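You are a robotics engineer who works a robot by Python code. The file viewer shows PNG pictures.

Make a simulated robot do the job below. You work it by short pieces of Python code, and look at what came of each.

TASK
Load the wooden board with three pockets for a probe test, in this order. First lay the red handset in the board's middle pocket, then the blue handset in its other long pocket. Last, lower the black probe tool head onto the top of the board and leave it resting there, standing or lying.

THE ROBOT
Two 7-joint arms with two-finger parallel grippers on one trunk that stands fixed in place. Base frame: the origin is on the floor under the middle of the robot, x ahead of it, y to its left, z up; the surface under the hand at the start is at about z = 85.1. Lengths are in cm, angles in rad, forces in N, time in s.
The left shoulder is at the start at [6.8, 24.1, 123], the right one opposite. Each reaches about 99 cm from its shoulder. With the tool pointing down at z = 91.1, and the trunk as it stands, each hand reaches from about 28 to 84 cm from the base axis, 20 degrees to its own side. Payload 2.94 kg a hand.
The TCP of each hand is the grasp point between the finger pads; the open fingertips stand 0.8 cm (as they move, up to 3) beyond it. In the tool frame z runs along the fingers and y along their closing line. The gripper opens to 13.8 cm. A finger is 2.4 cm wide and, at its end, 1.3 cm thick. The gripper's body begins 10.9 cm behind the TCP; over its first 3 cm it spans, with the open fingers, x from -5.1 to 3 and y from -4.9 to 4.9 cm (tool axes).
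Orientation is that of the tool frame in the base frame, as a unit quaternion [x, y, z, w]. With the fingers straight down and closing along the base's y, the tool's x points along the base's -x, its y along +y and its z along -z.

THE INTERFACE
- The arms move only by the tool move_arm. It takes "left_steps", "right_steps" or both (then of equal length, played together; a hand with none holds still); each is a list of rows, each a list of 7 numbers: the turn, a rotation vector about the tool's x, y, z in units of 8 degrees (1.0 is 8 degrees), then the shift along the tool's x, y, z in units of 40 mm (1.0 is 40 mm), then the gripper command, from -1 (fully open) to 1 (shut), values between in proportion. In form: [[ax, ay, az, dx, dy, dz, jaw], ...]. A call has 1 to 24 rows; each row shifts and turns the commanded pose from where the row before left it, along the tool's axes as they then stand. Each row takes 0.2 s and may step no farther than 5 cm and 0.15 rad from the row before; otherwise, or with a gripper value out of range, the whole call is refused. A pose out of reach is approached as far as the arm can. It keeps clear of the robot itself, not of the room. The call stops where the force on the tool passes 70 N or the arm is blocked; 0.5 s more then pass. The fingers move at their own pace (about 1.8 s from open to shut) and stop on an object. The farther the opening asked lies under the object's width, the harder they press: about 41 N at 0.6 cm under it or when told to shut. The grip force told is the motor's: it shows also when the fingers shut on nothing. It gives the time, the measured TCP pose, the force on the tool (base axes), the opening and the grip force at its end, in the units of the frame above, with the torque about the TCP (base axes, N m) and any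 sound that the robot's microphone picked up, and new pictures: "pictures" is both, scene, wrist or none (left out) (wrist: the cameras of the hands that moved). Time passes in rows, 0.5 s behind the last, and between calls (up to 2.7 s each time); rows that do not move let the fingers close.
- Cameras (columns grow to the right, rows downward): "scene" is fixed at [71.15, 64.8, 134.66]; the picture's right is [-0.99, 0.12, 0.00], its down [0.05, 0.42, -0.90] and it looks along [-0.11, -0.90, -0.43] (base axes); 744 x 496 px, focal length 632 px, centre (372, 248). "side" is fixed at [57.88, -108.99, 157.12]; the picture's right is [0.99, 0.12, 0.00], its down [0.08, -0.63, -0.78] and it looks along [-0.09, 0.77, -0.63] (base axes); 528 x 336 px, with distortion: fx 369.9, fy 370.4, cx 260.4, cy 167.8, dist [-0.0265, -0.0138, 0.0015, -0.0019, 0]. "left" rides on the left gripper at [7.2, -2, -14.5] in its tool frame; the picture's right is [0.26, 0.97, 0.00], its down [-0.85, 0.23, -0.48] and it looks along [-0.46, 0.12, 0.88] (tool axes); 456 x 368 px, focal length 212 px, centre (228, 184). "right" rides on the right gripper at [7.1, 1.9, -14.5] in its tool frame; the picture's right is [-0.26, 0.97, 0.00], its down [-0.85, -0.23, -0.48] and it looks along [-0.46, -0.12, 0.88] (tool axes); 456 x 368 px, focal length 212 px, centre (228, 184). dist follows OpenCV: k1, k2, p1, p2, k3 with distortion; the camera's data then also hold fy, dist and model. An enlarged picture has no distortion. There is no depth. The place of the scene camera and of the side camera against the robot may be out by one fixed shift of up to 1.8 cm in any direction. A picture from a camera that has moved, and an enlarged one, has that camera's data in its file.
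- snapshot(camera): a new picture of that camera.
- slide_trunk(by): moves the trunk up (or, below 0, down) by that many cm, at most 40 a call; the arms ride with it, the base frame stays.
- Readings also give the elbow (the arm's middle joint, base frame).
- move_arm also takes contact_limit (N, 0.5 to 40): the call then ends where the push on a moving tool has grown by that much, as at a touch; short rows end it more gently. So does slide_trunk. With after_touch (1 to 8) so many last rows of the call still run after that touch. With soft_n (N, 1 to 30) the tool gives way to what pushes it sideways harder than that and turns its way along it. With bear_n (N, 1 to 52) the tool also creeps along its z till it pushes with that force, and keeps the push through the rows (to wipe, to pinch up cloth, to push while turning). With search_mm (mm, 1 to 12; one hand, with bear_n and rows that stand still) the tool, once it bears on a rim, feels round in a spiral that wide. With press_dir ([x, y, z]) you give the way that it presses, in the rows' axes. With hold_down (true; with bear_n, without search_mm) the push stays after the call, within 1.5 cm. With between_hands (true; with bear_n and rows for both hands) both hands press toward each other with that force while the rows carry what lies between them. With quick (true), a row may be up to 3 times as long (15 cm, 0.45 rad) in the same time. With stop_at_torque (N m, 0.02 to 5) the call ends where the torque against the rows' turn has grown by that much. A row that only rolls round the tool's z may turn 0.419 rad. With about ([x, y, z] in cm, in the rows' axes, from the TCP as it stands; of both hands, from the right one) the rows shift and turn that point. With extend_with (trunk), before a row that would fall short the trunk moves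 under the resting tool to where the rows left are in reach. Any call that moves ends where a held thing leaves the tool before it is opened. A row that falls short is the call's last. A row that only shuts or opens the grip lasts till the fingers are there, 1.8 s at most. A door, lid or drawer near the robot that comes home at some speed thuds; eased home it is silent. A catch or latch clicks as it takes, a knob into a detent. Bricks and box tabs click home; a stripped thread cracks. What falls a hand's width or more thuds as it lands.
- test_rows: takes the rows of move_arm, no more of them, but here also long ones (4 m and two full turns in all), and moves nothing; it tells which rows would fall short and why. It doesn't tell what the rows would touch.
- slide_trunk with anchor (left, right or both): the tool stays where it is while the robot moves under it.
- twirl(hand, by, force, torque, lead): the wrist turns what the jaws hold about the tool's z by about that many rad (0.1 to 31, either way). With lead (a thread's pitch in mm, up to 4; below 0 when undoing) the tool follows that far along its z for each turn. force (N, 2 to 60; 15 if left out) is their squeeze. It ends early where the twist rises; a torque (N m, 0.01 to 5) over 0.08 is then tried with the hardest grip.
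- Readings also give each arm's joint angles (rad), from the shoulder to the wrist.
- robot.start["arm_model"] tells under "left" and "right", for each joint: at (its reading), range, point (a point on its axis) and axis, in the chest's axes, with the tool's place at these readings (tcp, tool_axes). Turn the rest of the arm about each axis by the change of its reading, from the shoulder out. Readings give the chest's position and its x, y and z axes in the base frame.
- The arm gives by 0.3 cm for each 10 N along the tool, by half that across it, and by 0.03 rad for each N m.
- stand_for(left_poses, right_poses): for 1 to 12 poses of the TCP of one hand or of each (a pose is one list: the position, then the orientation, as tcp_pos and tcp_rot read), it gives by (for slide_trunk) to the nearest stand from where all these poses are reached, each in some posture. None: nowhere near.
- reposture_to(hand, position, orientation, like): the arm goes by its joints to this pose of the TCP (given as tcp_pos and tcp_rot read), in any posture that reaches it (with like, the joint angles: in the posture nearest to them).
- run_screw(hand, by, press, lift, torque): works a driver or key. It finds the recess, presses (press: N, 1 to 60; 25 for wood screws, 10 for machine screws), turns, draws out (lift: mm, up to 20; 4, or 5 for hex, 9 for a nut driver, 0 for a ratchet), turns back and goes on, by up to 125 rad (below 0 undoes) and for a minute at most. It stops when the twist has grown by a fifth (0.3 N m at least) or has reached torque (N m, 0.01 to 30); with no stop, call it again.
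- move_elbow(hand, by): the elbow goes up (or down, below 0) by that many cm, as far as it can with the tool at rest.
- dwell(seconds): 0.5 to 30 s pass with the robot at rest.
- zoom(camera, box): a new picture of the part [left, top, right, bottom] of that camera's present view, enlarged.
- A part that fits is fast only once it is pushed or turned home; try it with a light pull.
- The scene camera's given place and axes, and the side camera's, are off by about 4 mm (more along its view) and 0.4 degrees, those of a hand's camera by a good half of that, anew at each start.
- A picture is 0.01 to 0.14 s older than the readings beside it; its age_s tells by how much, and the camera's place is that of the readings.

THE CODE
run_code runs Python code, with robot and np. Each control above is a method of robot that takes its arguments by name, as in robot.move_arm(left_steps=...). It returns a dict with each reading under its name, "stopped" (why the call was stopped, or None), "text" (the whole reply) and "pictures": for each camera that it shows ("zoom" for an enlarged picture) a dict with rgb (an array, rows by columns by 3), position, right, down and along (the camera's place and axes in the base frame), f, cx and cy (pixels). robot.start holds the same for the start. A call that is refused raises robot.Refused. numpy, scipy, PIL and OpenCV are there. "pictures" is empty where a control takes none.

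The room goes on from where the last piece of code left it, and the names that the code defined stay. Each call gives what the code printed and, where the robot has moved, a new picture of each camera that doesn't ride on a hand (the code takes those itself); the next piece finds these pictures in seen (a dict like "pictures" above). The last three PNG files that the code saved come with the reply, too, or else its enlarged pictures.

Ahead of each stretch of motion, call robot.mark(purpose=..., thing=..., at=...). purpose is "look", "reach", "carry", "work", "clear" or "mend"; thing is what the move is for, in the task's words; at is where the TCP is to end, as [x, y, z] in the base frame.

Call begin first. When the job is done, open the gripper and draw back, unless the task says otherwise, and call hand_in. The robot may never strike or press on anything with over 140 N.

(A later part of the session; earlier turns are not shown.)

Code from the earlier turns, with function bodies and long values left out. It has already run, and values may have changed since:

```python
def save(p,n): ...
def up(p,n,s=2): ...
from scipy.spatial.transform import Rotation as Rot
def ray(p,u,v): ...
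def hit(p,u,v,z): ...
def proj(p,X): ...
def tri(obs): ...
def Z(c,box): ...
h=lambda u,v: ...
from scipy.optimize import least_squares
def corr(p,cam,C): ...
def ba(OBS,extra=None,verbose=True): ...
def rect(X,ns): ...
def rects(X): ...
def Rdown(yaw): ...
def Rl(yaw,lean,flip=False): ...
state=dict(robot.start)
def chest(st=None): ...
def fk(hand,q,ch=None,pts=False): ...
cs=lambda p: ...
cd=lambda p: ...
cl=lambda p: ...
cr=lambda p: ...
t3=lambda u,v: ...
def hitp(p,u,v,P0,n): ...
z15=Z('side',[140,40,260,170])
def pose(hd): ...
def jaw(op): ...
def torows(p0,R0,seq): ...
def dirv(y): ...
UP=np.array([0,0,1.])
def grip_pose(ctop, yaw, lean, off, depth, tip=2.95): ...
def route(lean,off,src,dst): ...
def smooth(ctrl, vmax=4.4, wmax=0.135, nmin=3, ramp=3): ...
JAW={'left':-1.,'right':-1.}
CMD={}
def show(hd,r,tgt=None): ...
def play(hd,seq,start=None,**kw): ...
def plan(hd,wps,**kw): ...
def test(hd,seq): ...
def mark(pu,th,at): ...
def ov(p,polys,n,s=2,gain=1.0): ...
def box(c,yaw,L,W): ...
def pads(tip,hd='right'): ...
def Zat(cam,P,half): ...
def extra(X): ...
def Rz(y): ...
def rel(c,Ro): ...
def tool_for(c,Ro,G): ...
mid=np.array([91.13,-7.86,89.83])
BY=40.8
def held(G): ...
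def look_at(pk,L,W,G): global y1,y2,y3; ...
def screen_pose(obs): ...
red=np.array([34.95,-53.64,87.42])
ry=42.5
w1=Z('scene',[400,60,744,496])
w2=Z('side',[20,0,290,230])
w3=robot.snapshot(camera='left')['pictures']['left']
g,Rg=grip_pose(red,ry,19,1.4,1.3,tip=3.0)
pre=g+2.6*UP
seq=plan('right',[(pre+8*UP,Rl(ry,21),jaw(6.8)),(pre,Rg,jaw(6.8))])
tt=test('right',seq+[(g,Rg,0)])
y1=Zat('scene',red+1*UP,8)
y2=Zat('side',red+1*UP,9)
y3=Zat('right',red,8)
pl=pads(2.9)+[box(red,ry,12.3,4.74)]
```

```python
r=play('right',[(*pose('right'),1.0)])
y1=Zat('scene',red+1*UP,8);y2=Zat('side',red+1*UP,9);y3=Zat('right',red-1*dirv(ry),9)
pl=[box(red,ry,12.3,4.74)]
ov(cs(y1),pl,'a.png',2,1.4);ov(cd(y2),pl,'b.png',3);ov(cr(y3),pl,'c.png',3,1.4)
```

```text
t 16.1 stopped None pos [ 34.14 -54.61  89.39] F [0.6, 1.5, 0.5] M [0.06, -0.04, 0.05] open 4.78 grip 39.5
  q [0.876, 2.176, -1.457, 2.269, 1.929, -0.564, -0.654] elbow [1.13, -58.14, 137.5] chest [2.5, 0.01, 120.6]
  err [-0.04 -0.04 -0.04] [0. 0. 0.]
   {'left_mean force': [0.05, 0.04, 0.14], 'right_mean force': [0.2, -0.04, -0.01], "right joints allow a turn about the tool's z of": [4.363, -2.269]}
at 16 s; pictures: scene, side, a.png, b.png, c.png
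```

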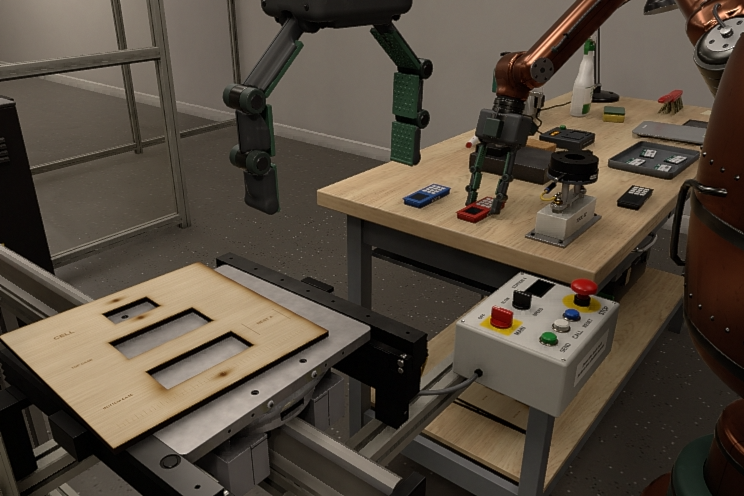

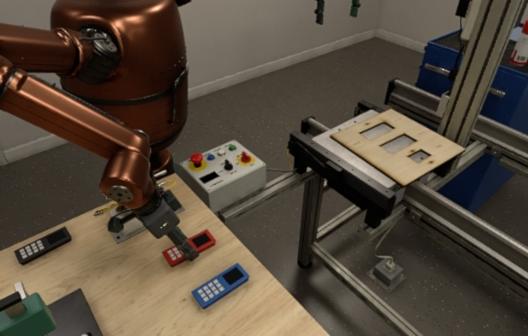

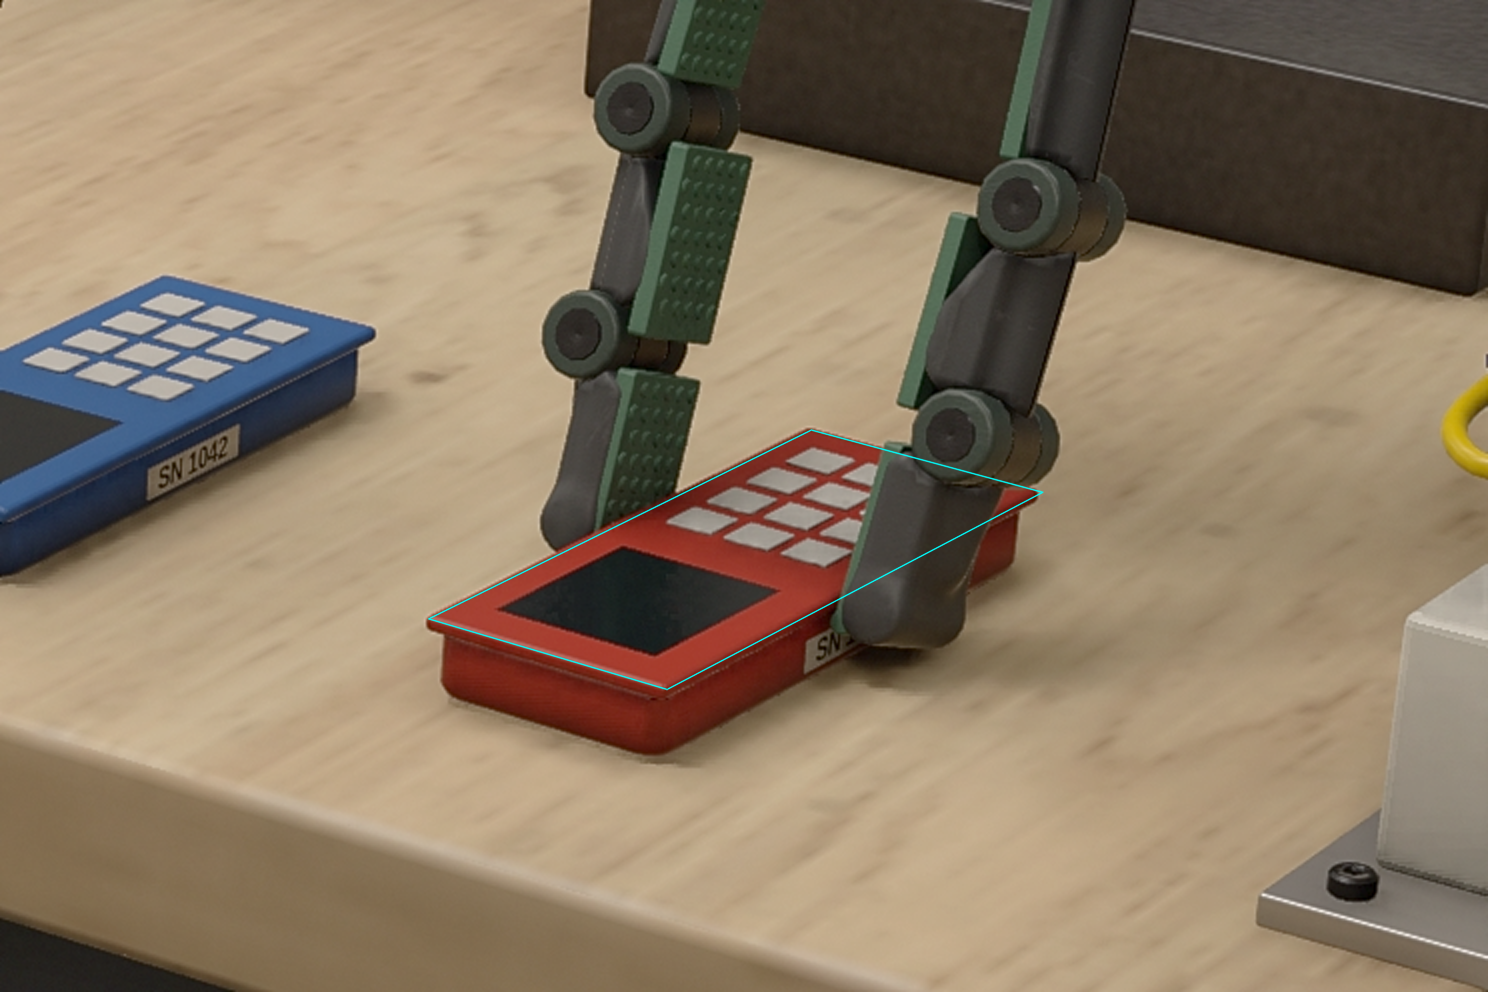

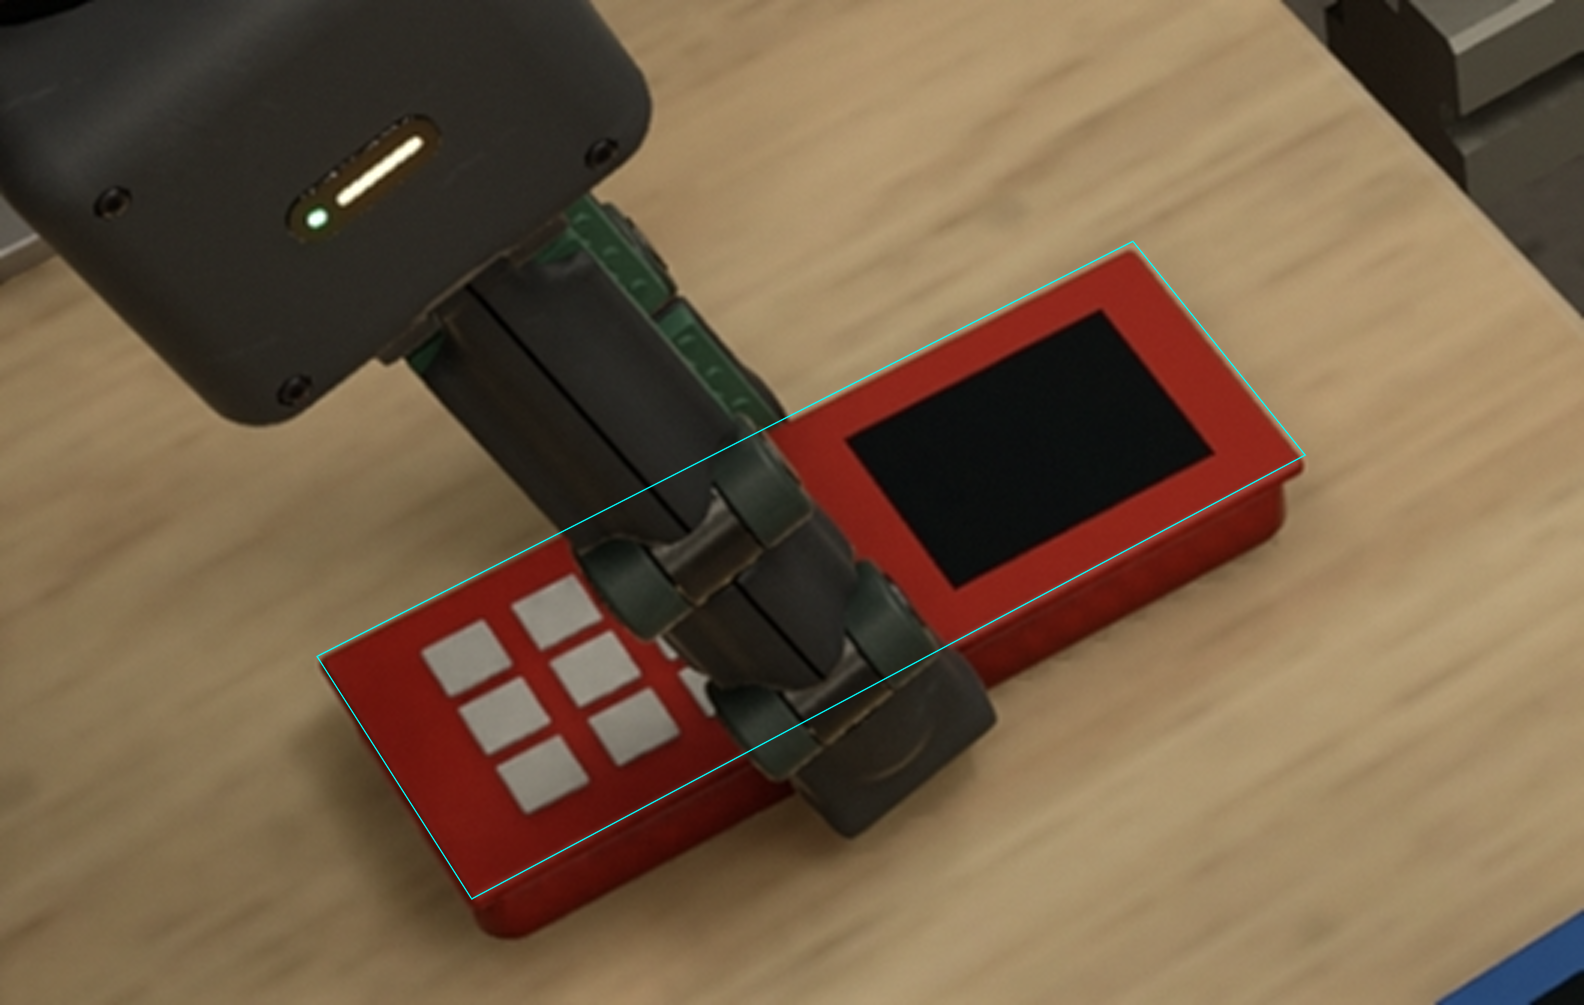

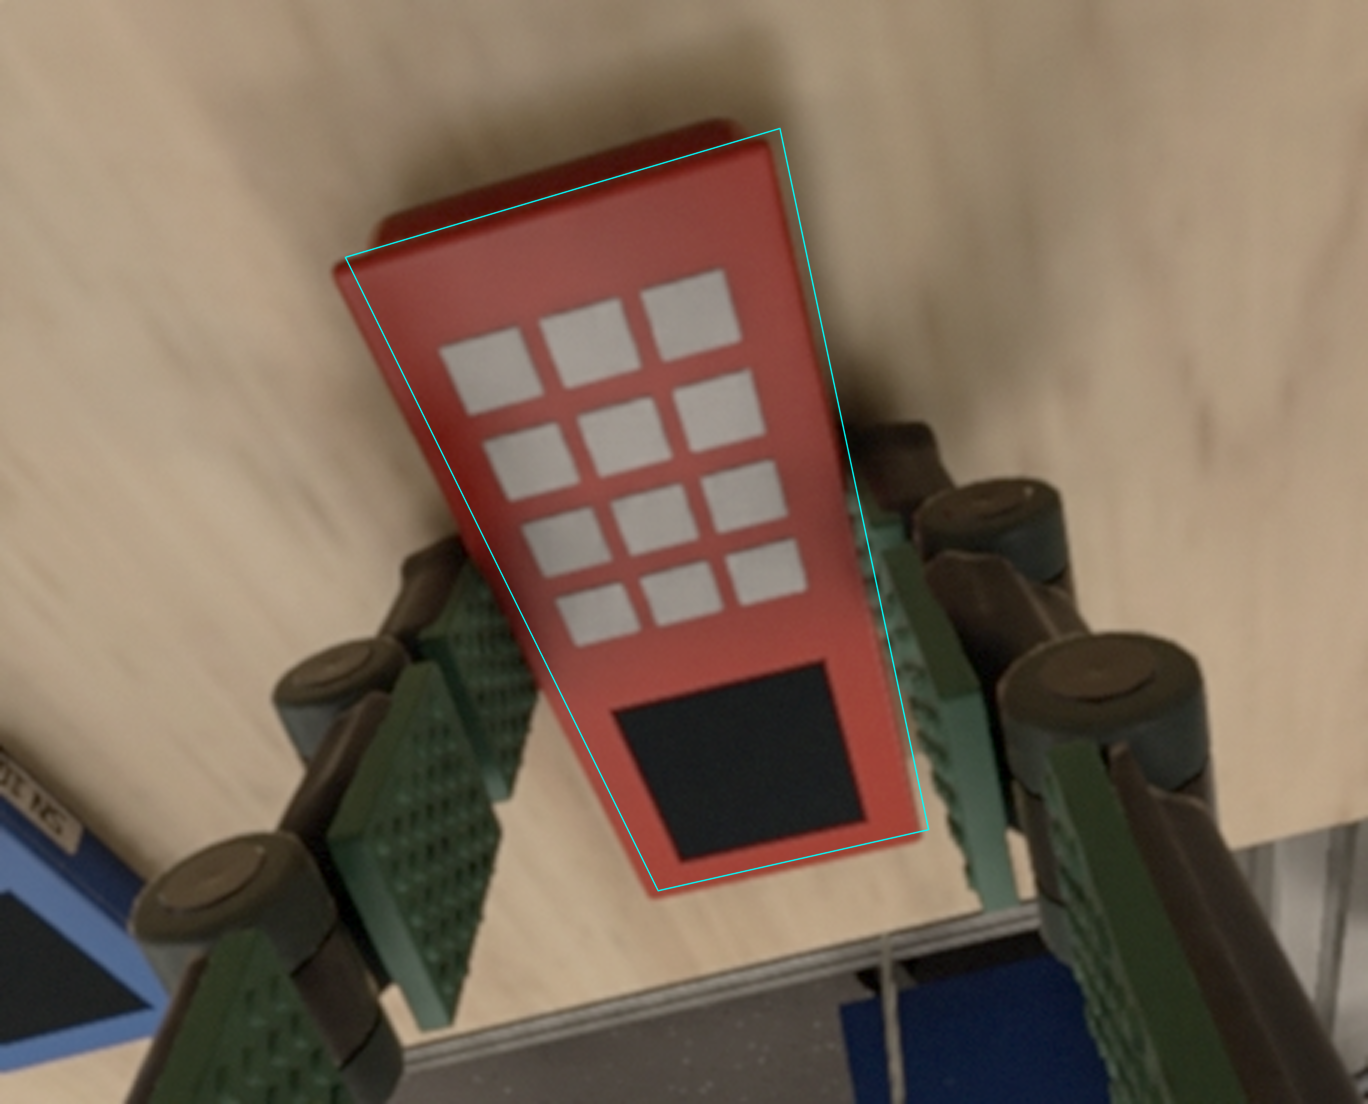

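```python
G=rel(red+[0.03,-0.07,0],Rz(42.5));ref=y3
p,R=pose('right')
mark('carry','red handset',tool_for(mid+1.3*UP,Rz(BY),G)[0])
r=play('right',plan('right',[(p+3*UP,R,1.0)],vmax=0.8,ramp=2))
c,Ro=held(G)
y1=Zat('scene',c,8);y3=Zat('right',c-1*dirv(ry),9)
pl=[c+Ro.apply(box([0,0,0],0,12.3,4.74))]
ov(cs(y1),pl,'a.png',2,1.4);ov(cr(y3),pl,'c.png',3,1.4)
```

```text
t 17.6 stopped None pos [ 34.   -54.46  92.36] F [0.1, -0.1, -0.7] M [-0.03, 0.01, -0.01] open 4.78 grip 39.1
  q [0.915, 2.231, -1.414, 2.281, 1.998, -0.639, -0.681] elbow [-0.21, -57.24, 138.58] chest [2.51, 0.01, 120.59]
  err [-0.14  0.15 -0.03] [0.11 0.04 0.02]
   {"right joints allow a turn about the tool's z of": [4.189, -2.269]}
at 18 s; pictures: scene, side, a.png, c.png
```

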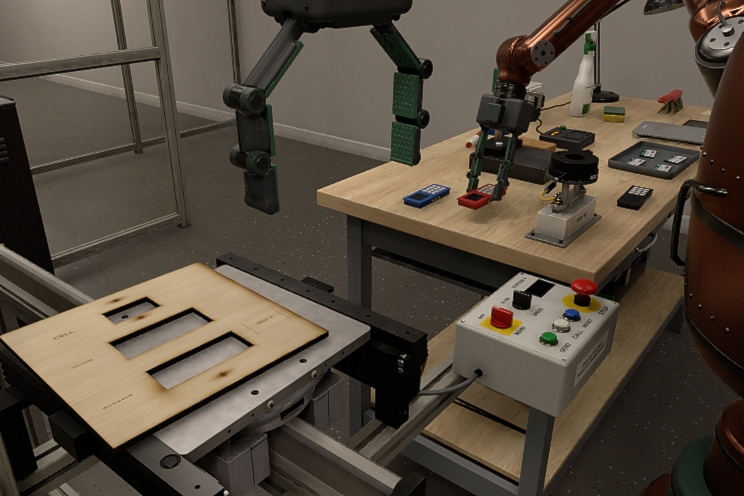

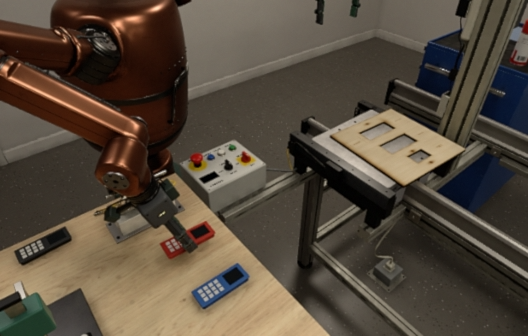

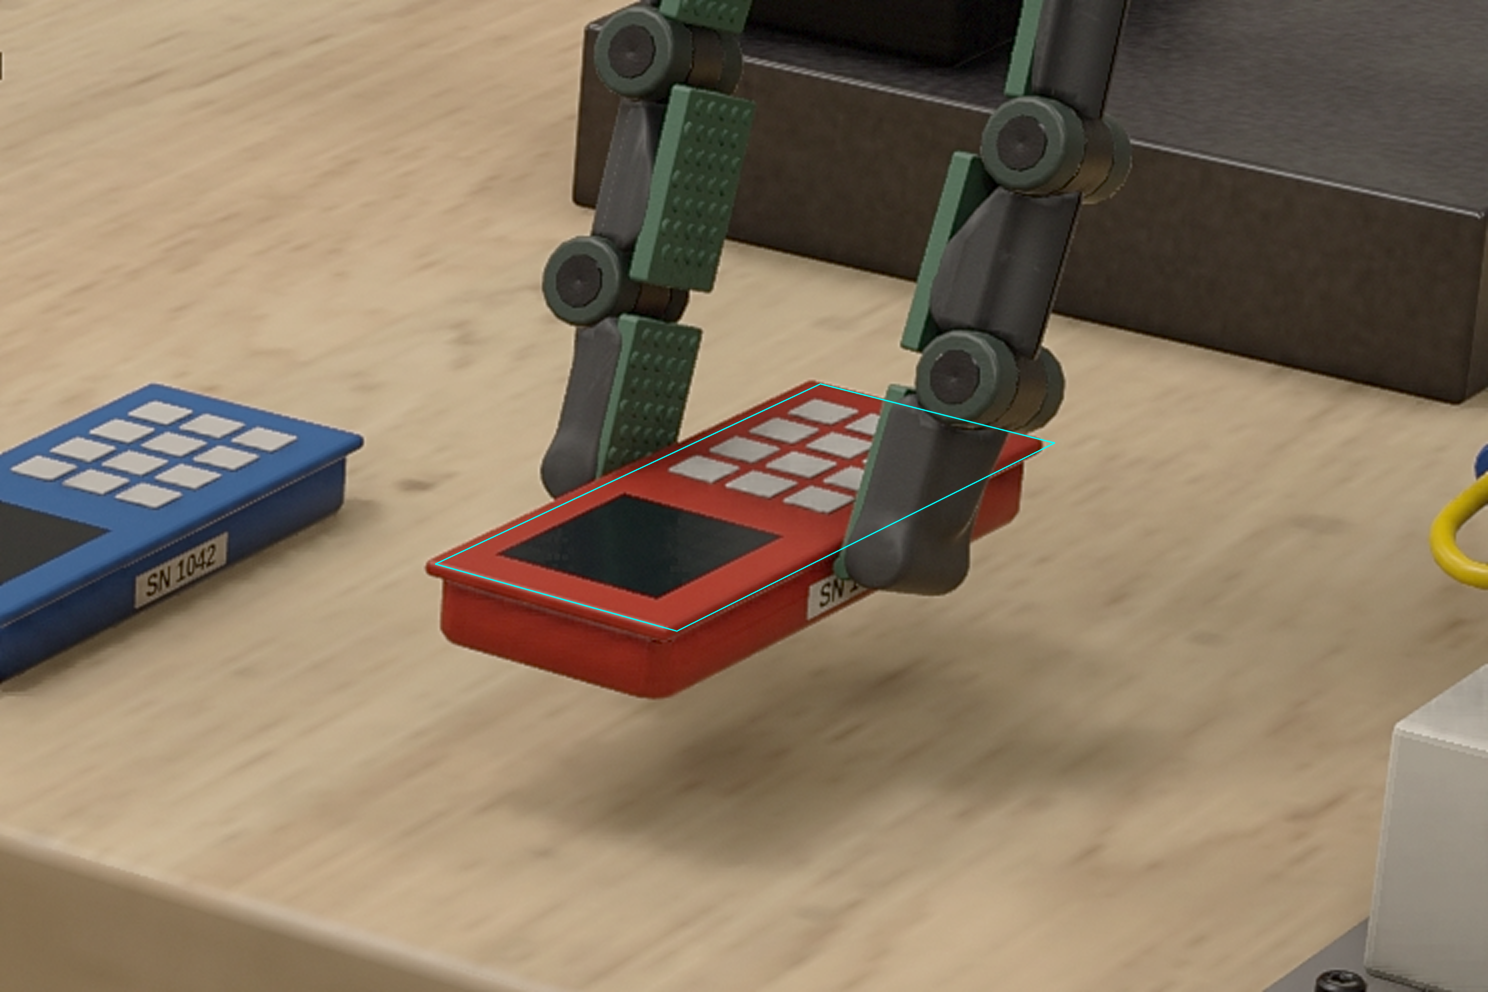

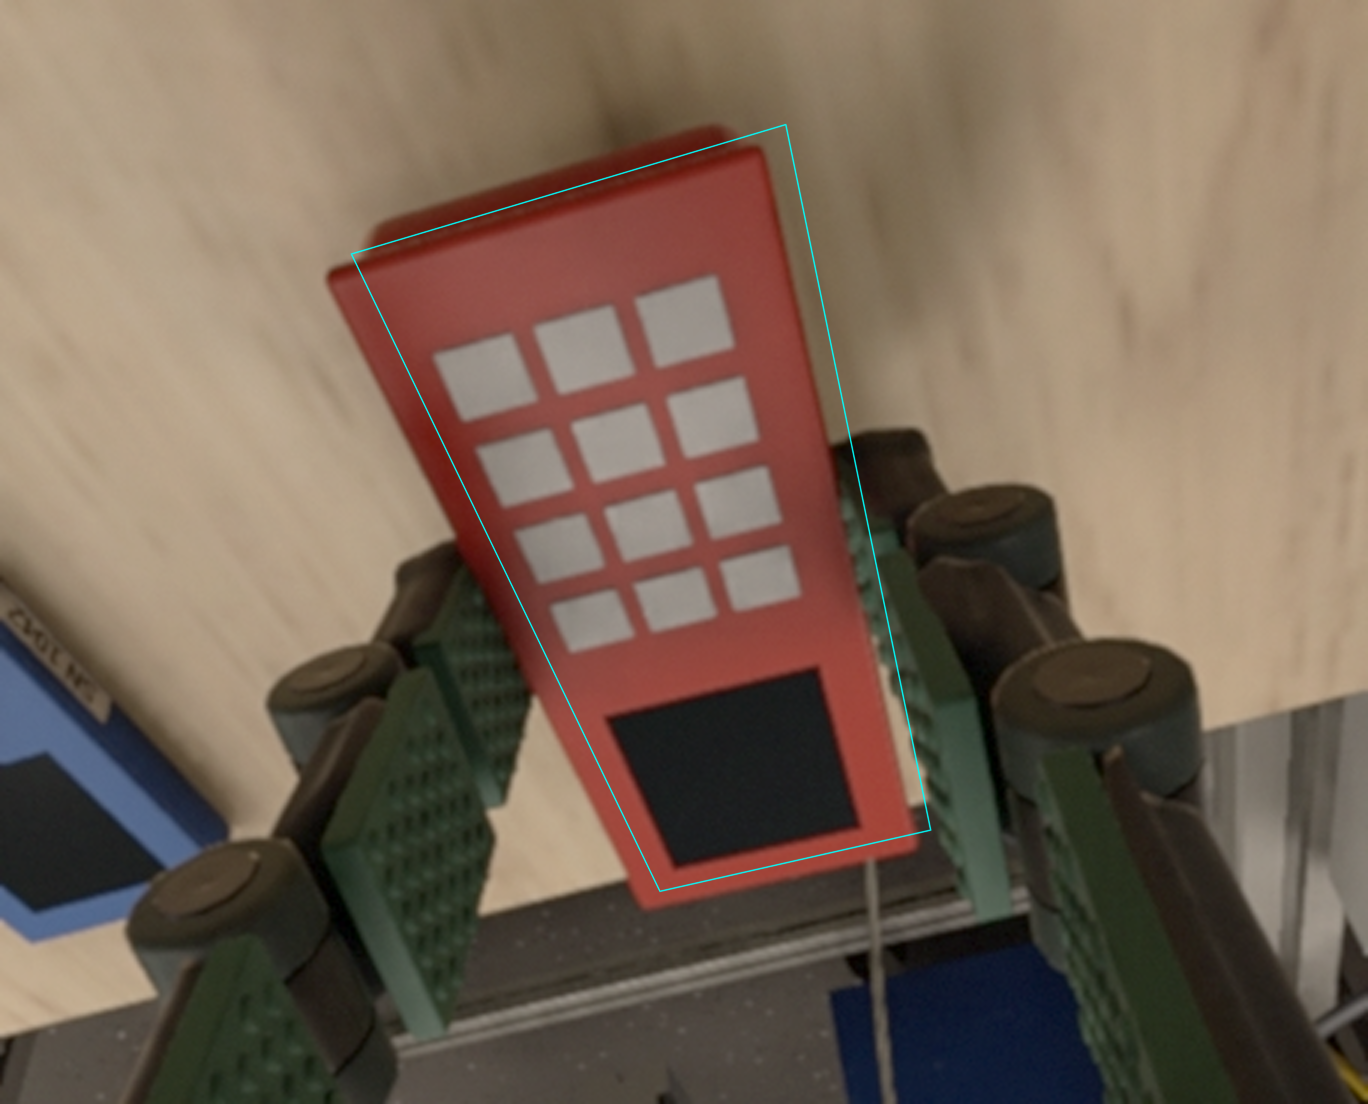

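```python
def cmd(hd): return CMD[hd] if hd in CMD else pose(hd)
def play(hd,seq,**kw):
    rows=torows(*cmd(hd),seq)
    assert len(rows)<=24,len(rows)
    r=robot.move_arm(**{hd+'_steps':rows},**kw); state.update(r); JAW[hd]=seq[-1][2]
    CMD[hd]=(np.array(seq[-1][0]),seq[-1][1]) if r['stopped'] is None else pose(hd)
    show(hd,r,seq[-1]); return r
def plan(hd,wps,**kw): return smooth([(*cmd(hd),JAW[hd])]+wps,**kw)
def test(hd,seq): return robot.test_rows(**{hd+'_steps':torows(*cmd(hd),seq)})['text']
d,Rd=tool_for(mid+2.5*UP,Rz(BY),G);p,R=cmd('right');j=1.0
e=d-9*dirv(25)+3*UP
seq=plan('right',[(p+7*UP+5*dirv(42),R,j),(0.5*(p+e)+5*UP,Rd,j),(e,Rd,j)],vmax=3.6,ramp=4);tt=test('right',seq);print(len(seq),tt,e)
assert 'every row' in tt
r=play('right',seq)
if r['stopped'] is None:
    r=robot.slide_trunk(by=-11,anchor='both');state.update(r);print(r['text'])
c,Ro=held(G);y3=Zat('right',c-1*dirv(BY),9);ov(cr(y3),[c+Ro.apply(box([0,0,0],0,12.3,4.74))],'c.png',2,1.4)
```

```text
22 every row is in reach [ 82.10690001 -12.53824858  97.3       ]
t 22.5 stopped None pos [ 81.89 -12.08  97.33] F [-0.1, 0.5, -0.1] M [-0.01, 0.0, -0.03] open 4.78 grip 39.0
  q [1.484, 0.611, -1.159, 1.049, 1.482, -1.285, 0.007] elbow [43.05, -33.27, 120.41] chest [2.44, 0.11, 120.65]
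  err [-0.22  0.46  0.03] [ 0.1  -0.01  0.35]
   {"right joints allow a turn about the tool's z of": [2.967, -2.967]}
time: 24.7
left_tcp_pos: [68.94, 19.26, 120.07]
left_tcp_rot: [0.424, 0.906, -0.003, 0.003]
left_ft_force: [-0.4, 1.0, 0.2]
left_moment: [-0.03, 0.01, -0.01]
left_opening: 13.8
left_finger_force: 0.1
left_joint angles: [2.101, 0.859, -1.206, 1.112, 1.899, -2.012, -0.056]
left_elbow: [40.9, 35.34, 129.9]
right_tcp_pos: [81.77, -12.23, 97.46]
right_tcp_rot: [-0.346, 0.924, 0.057, 0.153]
right_ft_force: [-0.6, 0.3, -0.5]
right_moment: [0.03, -0.02, -0.02]
right_opening: 4.78
right_finger_force: 39.3
right_joint angles: [1.676, 0.749, -1.107, 1.213, 1.552, -1.435, 0.105]
right_elbow: [45.33, -35.9, 115.11]
trunk travel left (down, up): [-26.7, 46.7]
chest position: [5.52, 0.03, 109.68]
chest axes: [[0.9887, 0.0, -0.1497], [0.0, 1.0, -0.0001], [0.1497, 0.0001, 0.9887]]
at 25 s; pictures: scene, side, c.png
```

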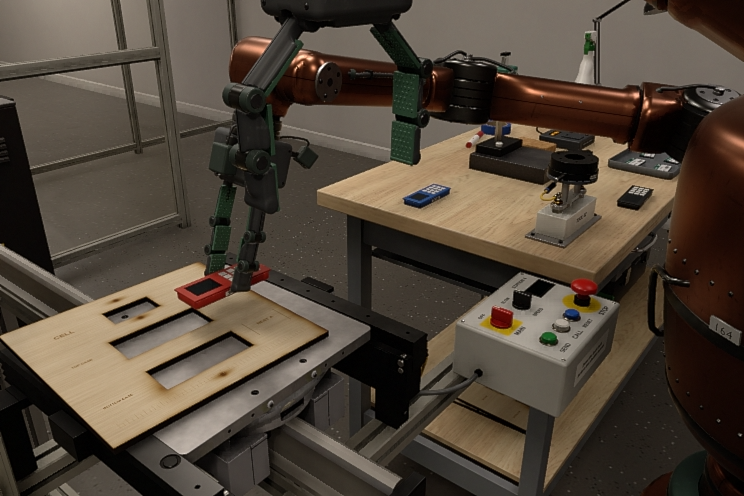

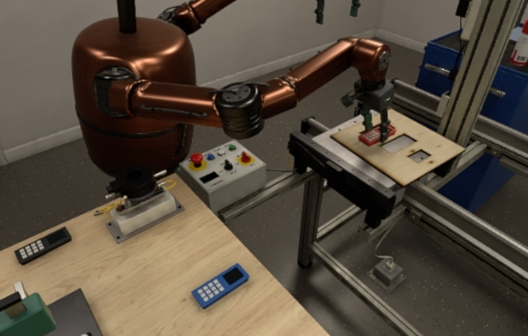

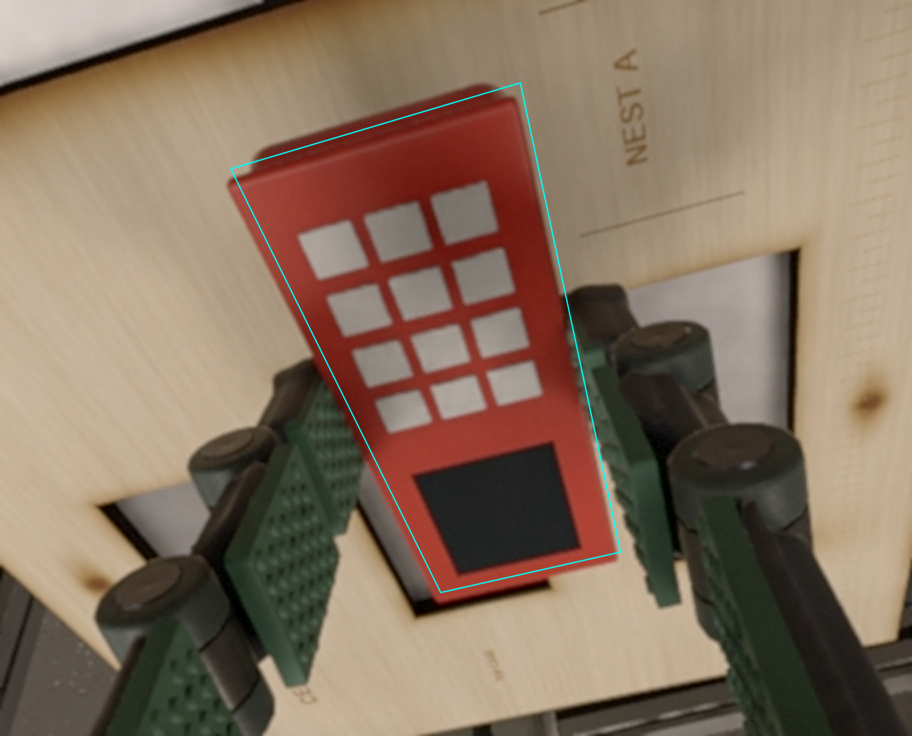

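```python
CMD['right']=pose('right');CMD['left']=pose('left')
print(test('right',[(d,Rd,1),(d-1.5*UP,Rd,1)]))
r=robot.slide_trunk(by=-7,anchor='right');state.update(r);show('right',r);print(r['left_tcp_pos'])
CMD['right']=pose('right');CMD['left']=pose('left')
seq=plan('right',[(d+2*UP-1*dirv(25),Rd,1.),(d,Rd,1.)],vmax=2.2,ramp=3);tt=test('right',seq+[(d-1.5*UP+0.5*dirv(15),Rd,1)]);print(len(seq),tt)
assert 'every row' in tt
r=play('right',seq)
look_at(mid,12.4,5.3,G)
```

```text
right hand would fall short: row 1, 2 (row 1: the arm is stretched; short by 1.9 cm and 0.0 rad; the last pose is in reach with the trunk moved by -10.0 cm; with extend_with the robot looks for a place from which the rows are in reach)
t 26.4 stopped None pos [ 81.74 -12.15  97.56] F [-0.1, 0.6, -0.3] M [0.03, -0.01, 0.0] open 4.78 grip 39.3
  q [1.822, 0.827, -1.061, 1.285, 1.602, -1.545, 0.159] elbow [47.16, -37.02, 111.03] chest [7.88, 0.04, 102.61]
[68.95, 19.21, 113.06]
8 every row is in reach
t 28.8 stopped None pos [90.31 -8.9  93.98] F [0.3, -0.1, -0.1] M [0.0, 0.01, 0.02] open 4.78 grip 38.9
  q [1.983, 0.328, -1.11, 0.272, 1.564, -1.478, -0.335] elbow [48.75, -17.12, 111.93] chest [7.89, 0.06, 102.6]
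  err [ 0.05 -0.17 -0.32] [ 0.06 -0.   -0.13]
   {"right joints allow a turn about the tool's z of": [0.0, -2.618]}
held [91.18 -8.03 92.01] [ 4.067e+01 -4.000e-02  4.000e-02]
at 29 s; pictures: scene, side, a.png, b.png, c.png
```

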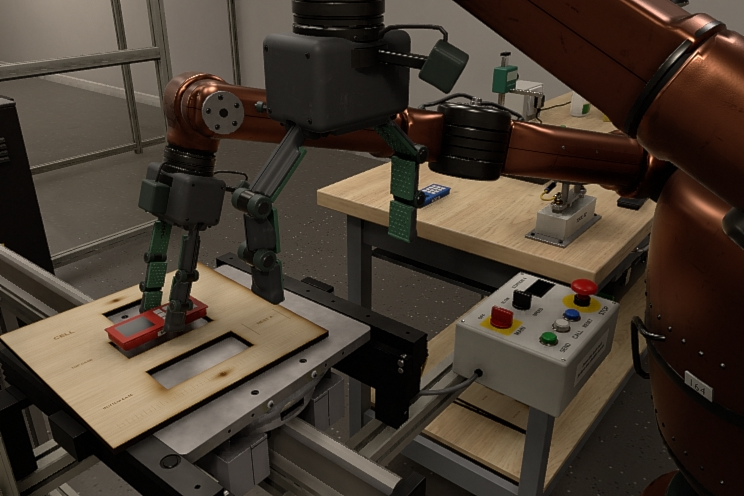

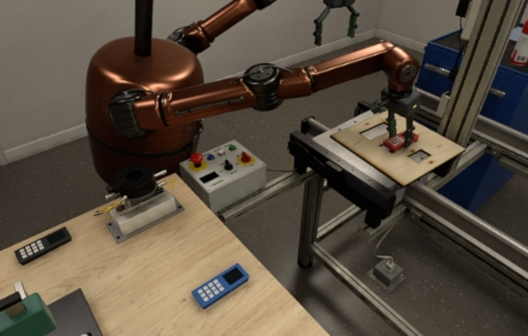

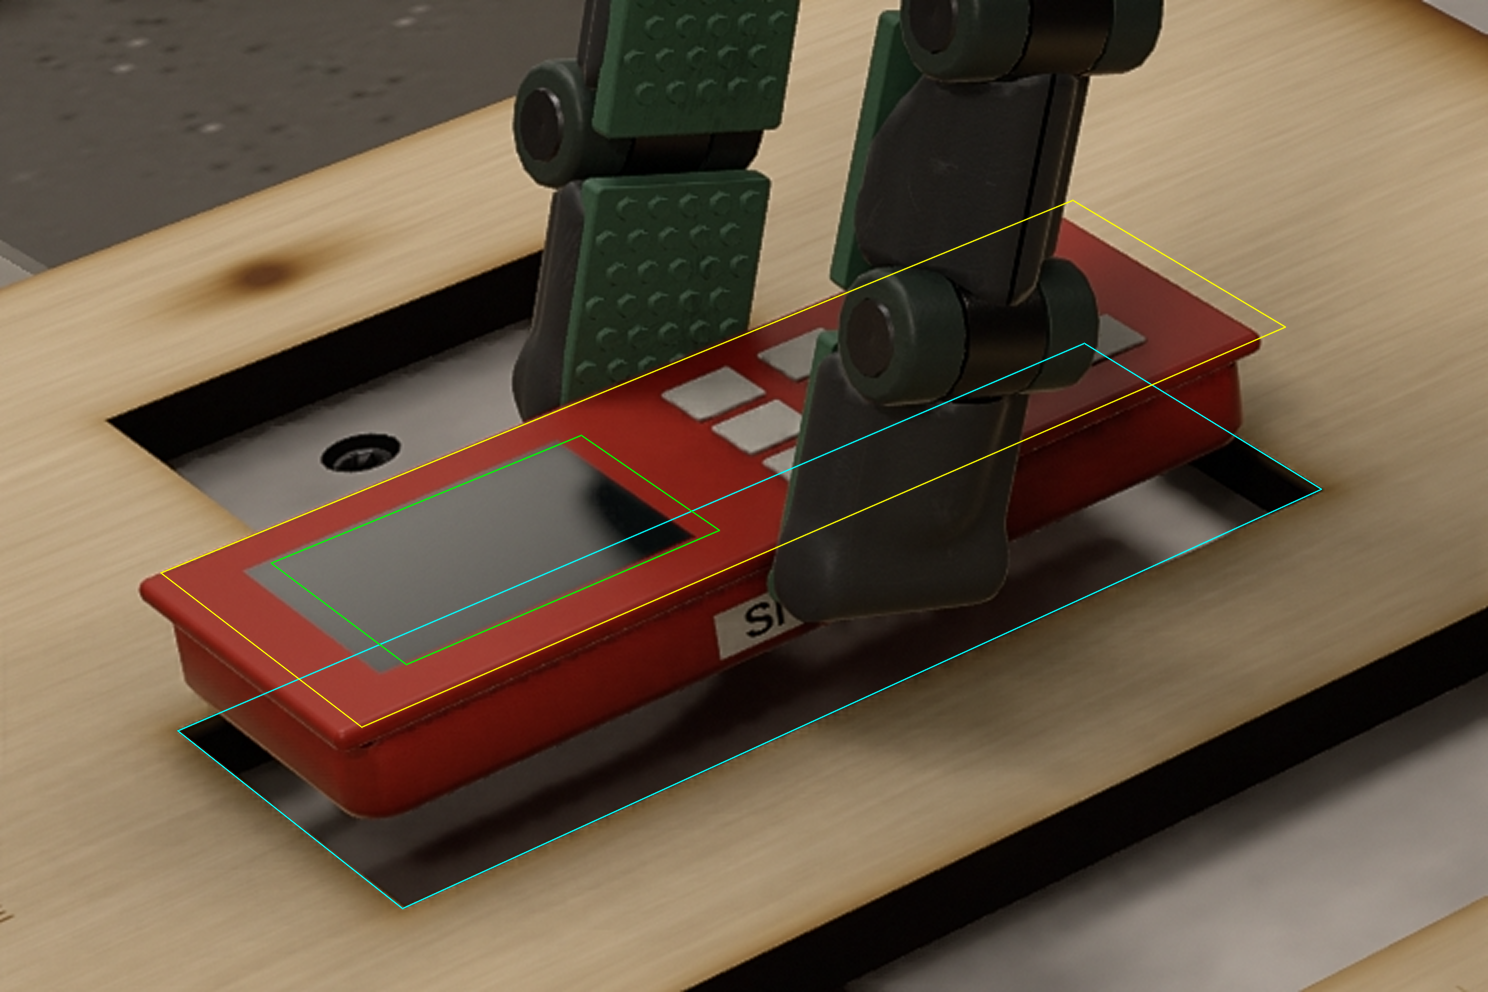

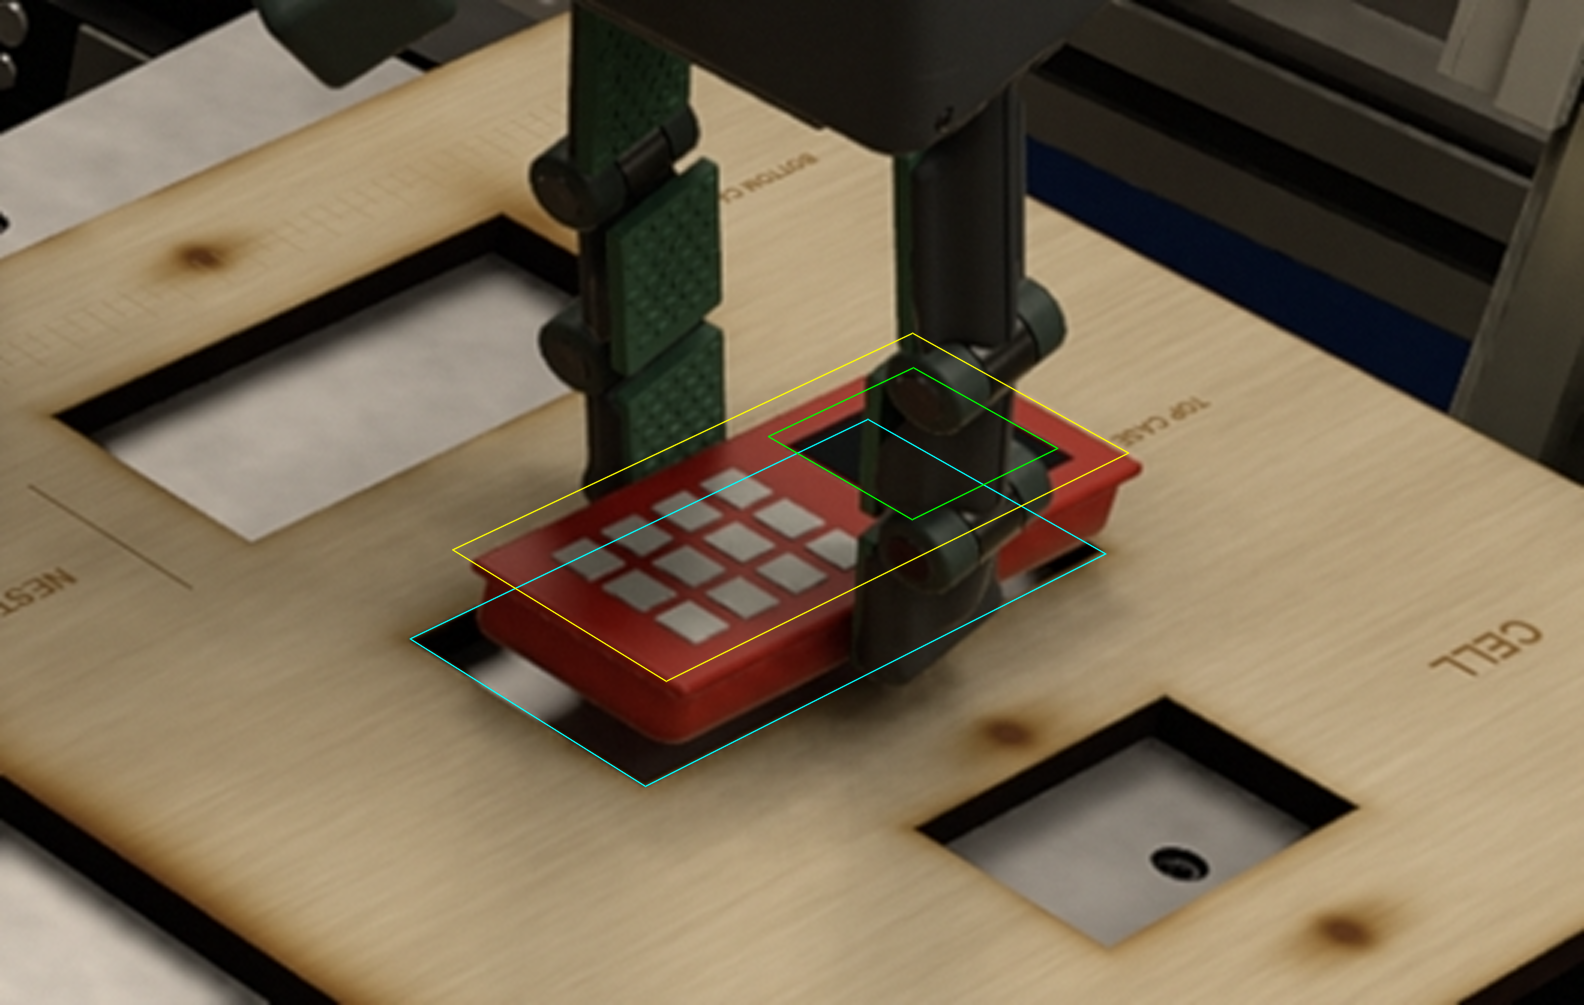

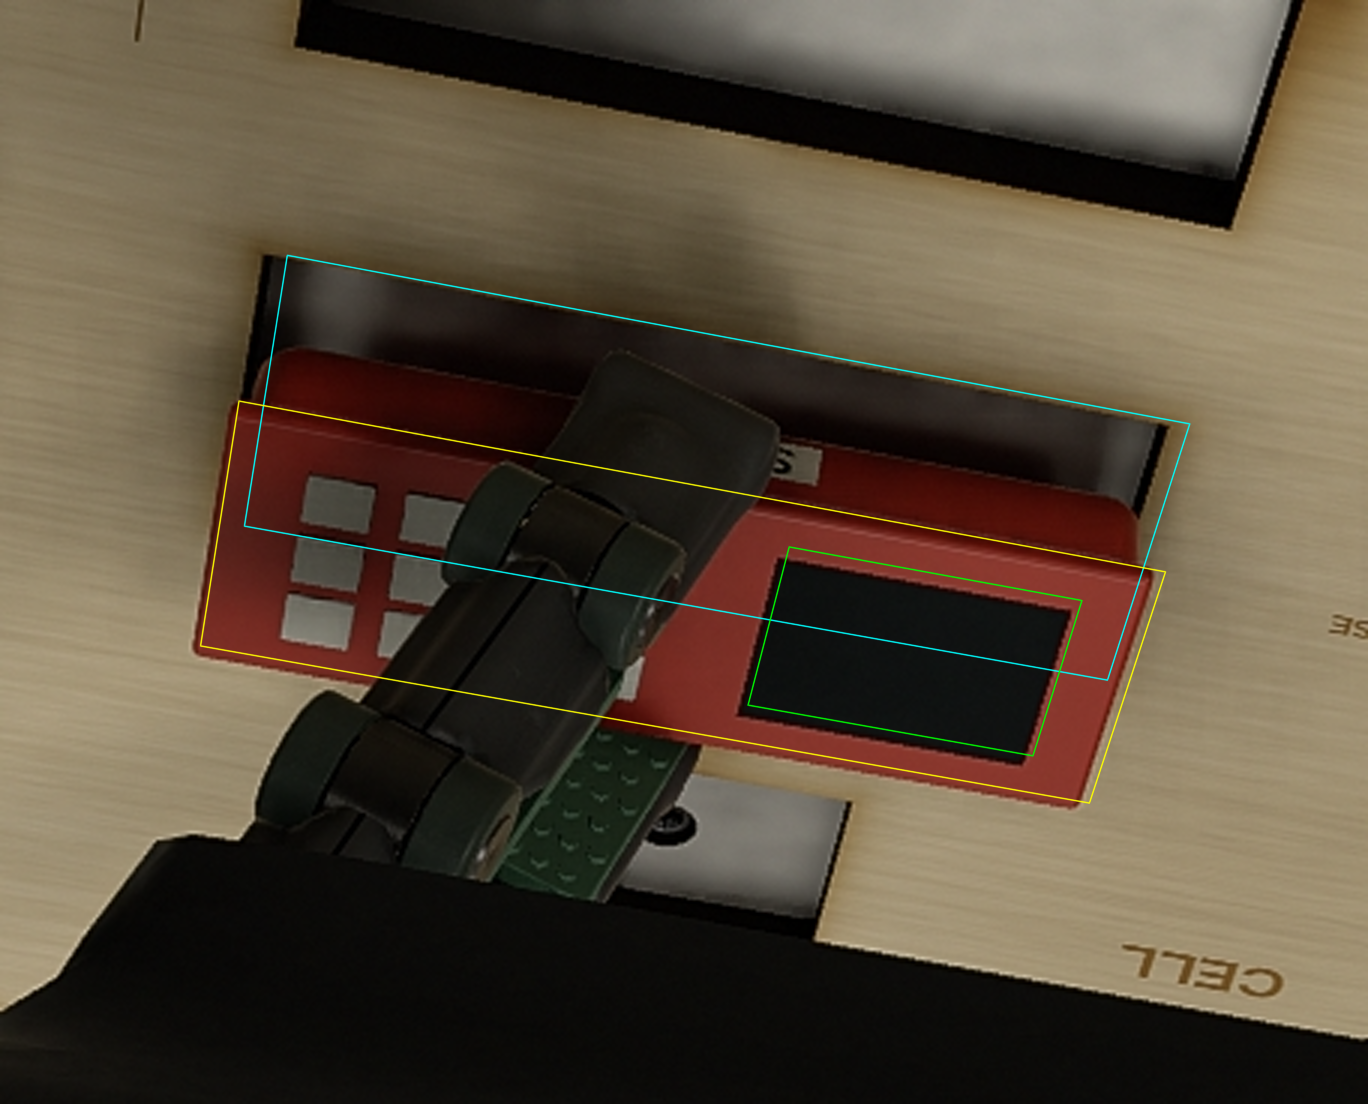

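```python
MOD={}
for nm,P in (('t',box([0,0,0],0,12.3,4.74)),('s',box([3.18,0,0.04],0,3.97,3.13))):
    for k,q in zip(('Kn','Sn','Sf','Kf'),P): MOD[nm+k]=q
def fit(views,c0,R0):
    def res(x):
        R=Rot.from_rotvec(x[3:])*R0
        return np.concatenate([proj(pc,x[:3]+R.apply(MOD[k]))-(np.array(uv)+o)/s for pc,s,o,D in views for k,uv in D.items()])
    s=least_squares(res,np.r_[c0,0,0,0]);R=Rot.from_rotvec(s.x[3:])*R0
    print('fit',s.x[:3].round(2),R.as_euler('ZYX',degrees=True).round(2),'rms',np.sqrt((s.fun**2).mean()).round(2));return s.x[:3],R
V=[(cs(y1),2,0,dict(sKn=(697,539),sSn=(381,674),sSf=(245,571),sKf=(557,444),tKn=(1263,336),tSn=(340,736),tSf=(136,582))),
(cd(y2),3,0,dict(sKn=(788,447),sSf=(1074,457),tKn=(469,561),tKf=(682,689),tSf=(1145,462))),
(cl(y3),3,np.array([23,0]),dict(sKn=(778,558),sSn=(1072,611),sSf=(1024,765),sKf=(737,715)))]
fit(V[:2],*held(G));c,Ro=fit(V,*held(G));print(Rz(BY).inv().apply(c-mid))
```

```text
fit [91.5  -8.08 91.87] [40.79 -0.07 -0.27] rms 0.74
fit [91.5  -8.07 91.88] [40.8  -0.09 -0.29] rms 0.79
[ 0.14112417 -0.40151113  2.04940139]
at 29 s; pictures: none, as the robot has not moved
```

```python
p,R=cmd('right');dl=(mid-c)*[1,1,0]
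seq=[(p+0.6*dl-0.08*UP,R,1.),(p+dl-0.2*UP,R,1.),(p+dl-0.4*UP,R,1.),(p+dl-0.6*UP,R,1.),(p+dl-0.75*UP,R,1.)]
r=play('right',seq,contact_limit=4)
def look2(pk,L,W,c,Ro):
    global y1,y2,y3
    y1=Zat('scene',pk+1.5*UP,9);y2=Zat('side',pk+1.5*UP,9);y3=Zat('left',pk+1.5*UP,8.5)
    pl=[box(pk,BY,L,W),c+Ro.apply(box([0,0,0],0,12.3,4.74))]
    ov(cs(y1),pl,'a.png',2,1.3);ov(cd(y2),pl,'b.png',3,1.3);ov(cl(y3),[],'c.png',3,1.4)
look2(mid,12.4,5.3,mid+1.3*UP,Rz(BY))
```

```text
t 30.2 stopped None pos [90.16 -8.47 93.38] F [0.1, 0.4, 0.2] M [0.03, 0.01, 0.01] open 4.78 grip 39.4
  q [1.918, 0.449, -1.122, 0.56, 1.564, -1.468, -0.182] elbow [49.48, -22.24, 110.55] chest [7.9, 0.05, 102.58]
  err [ 0.27  0.05 -0.17] [ 0.02  0.1  -0.12]
   {"right joints allow a turn about the tool's z of": [3.316, -2.793]}
at 30 s; pictures: scene, side, a.png, b.png, c.png
```

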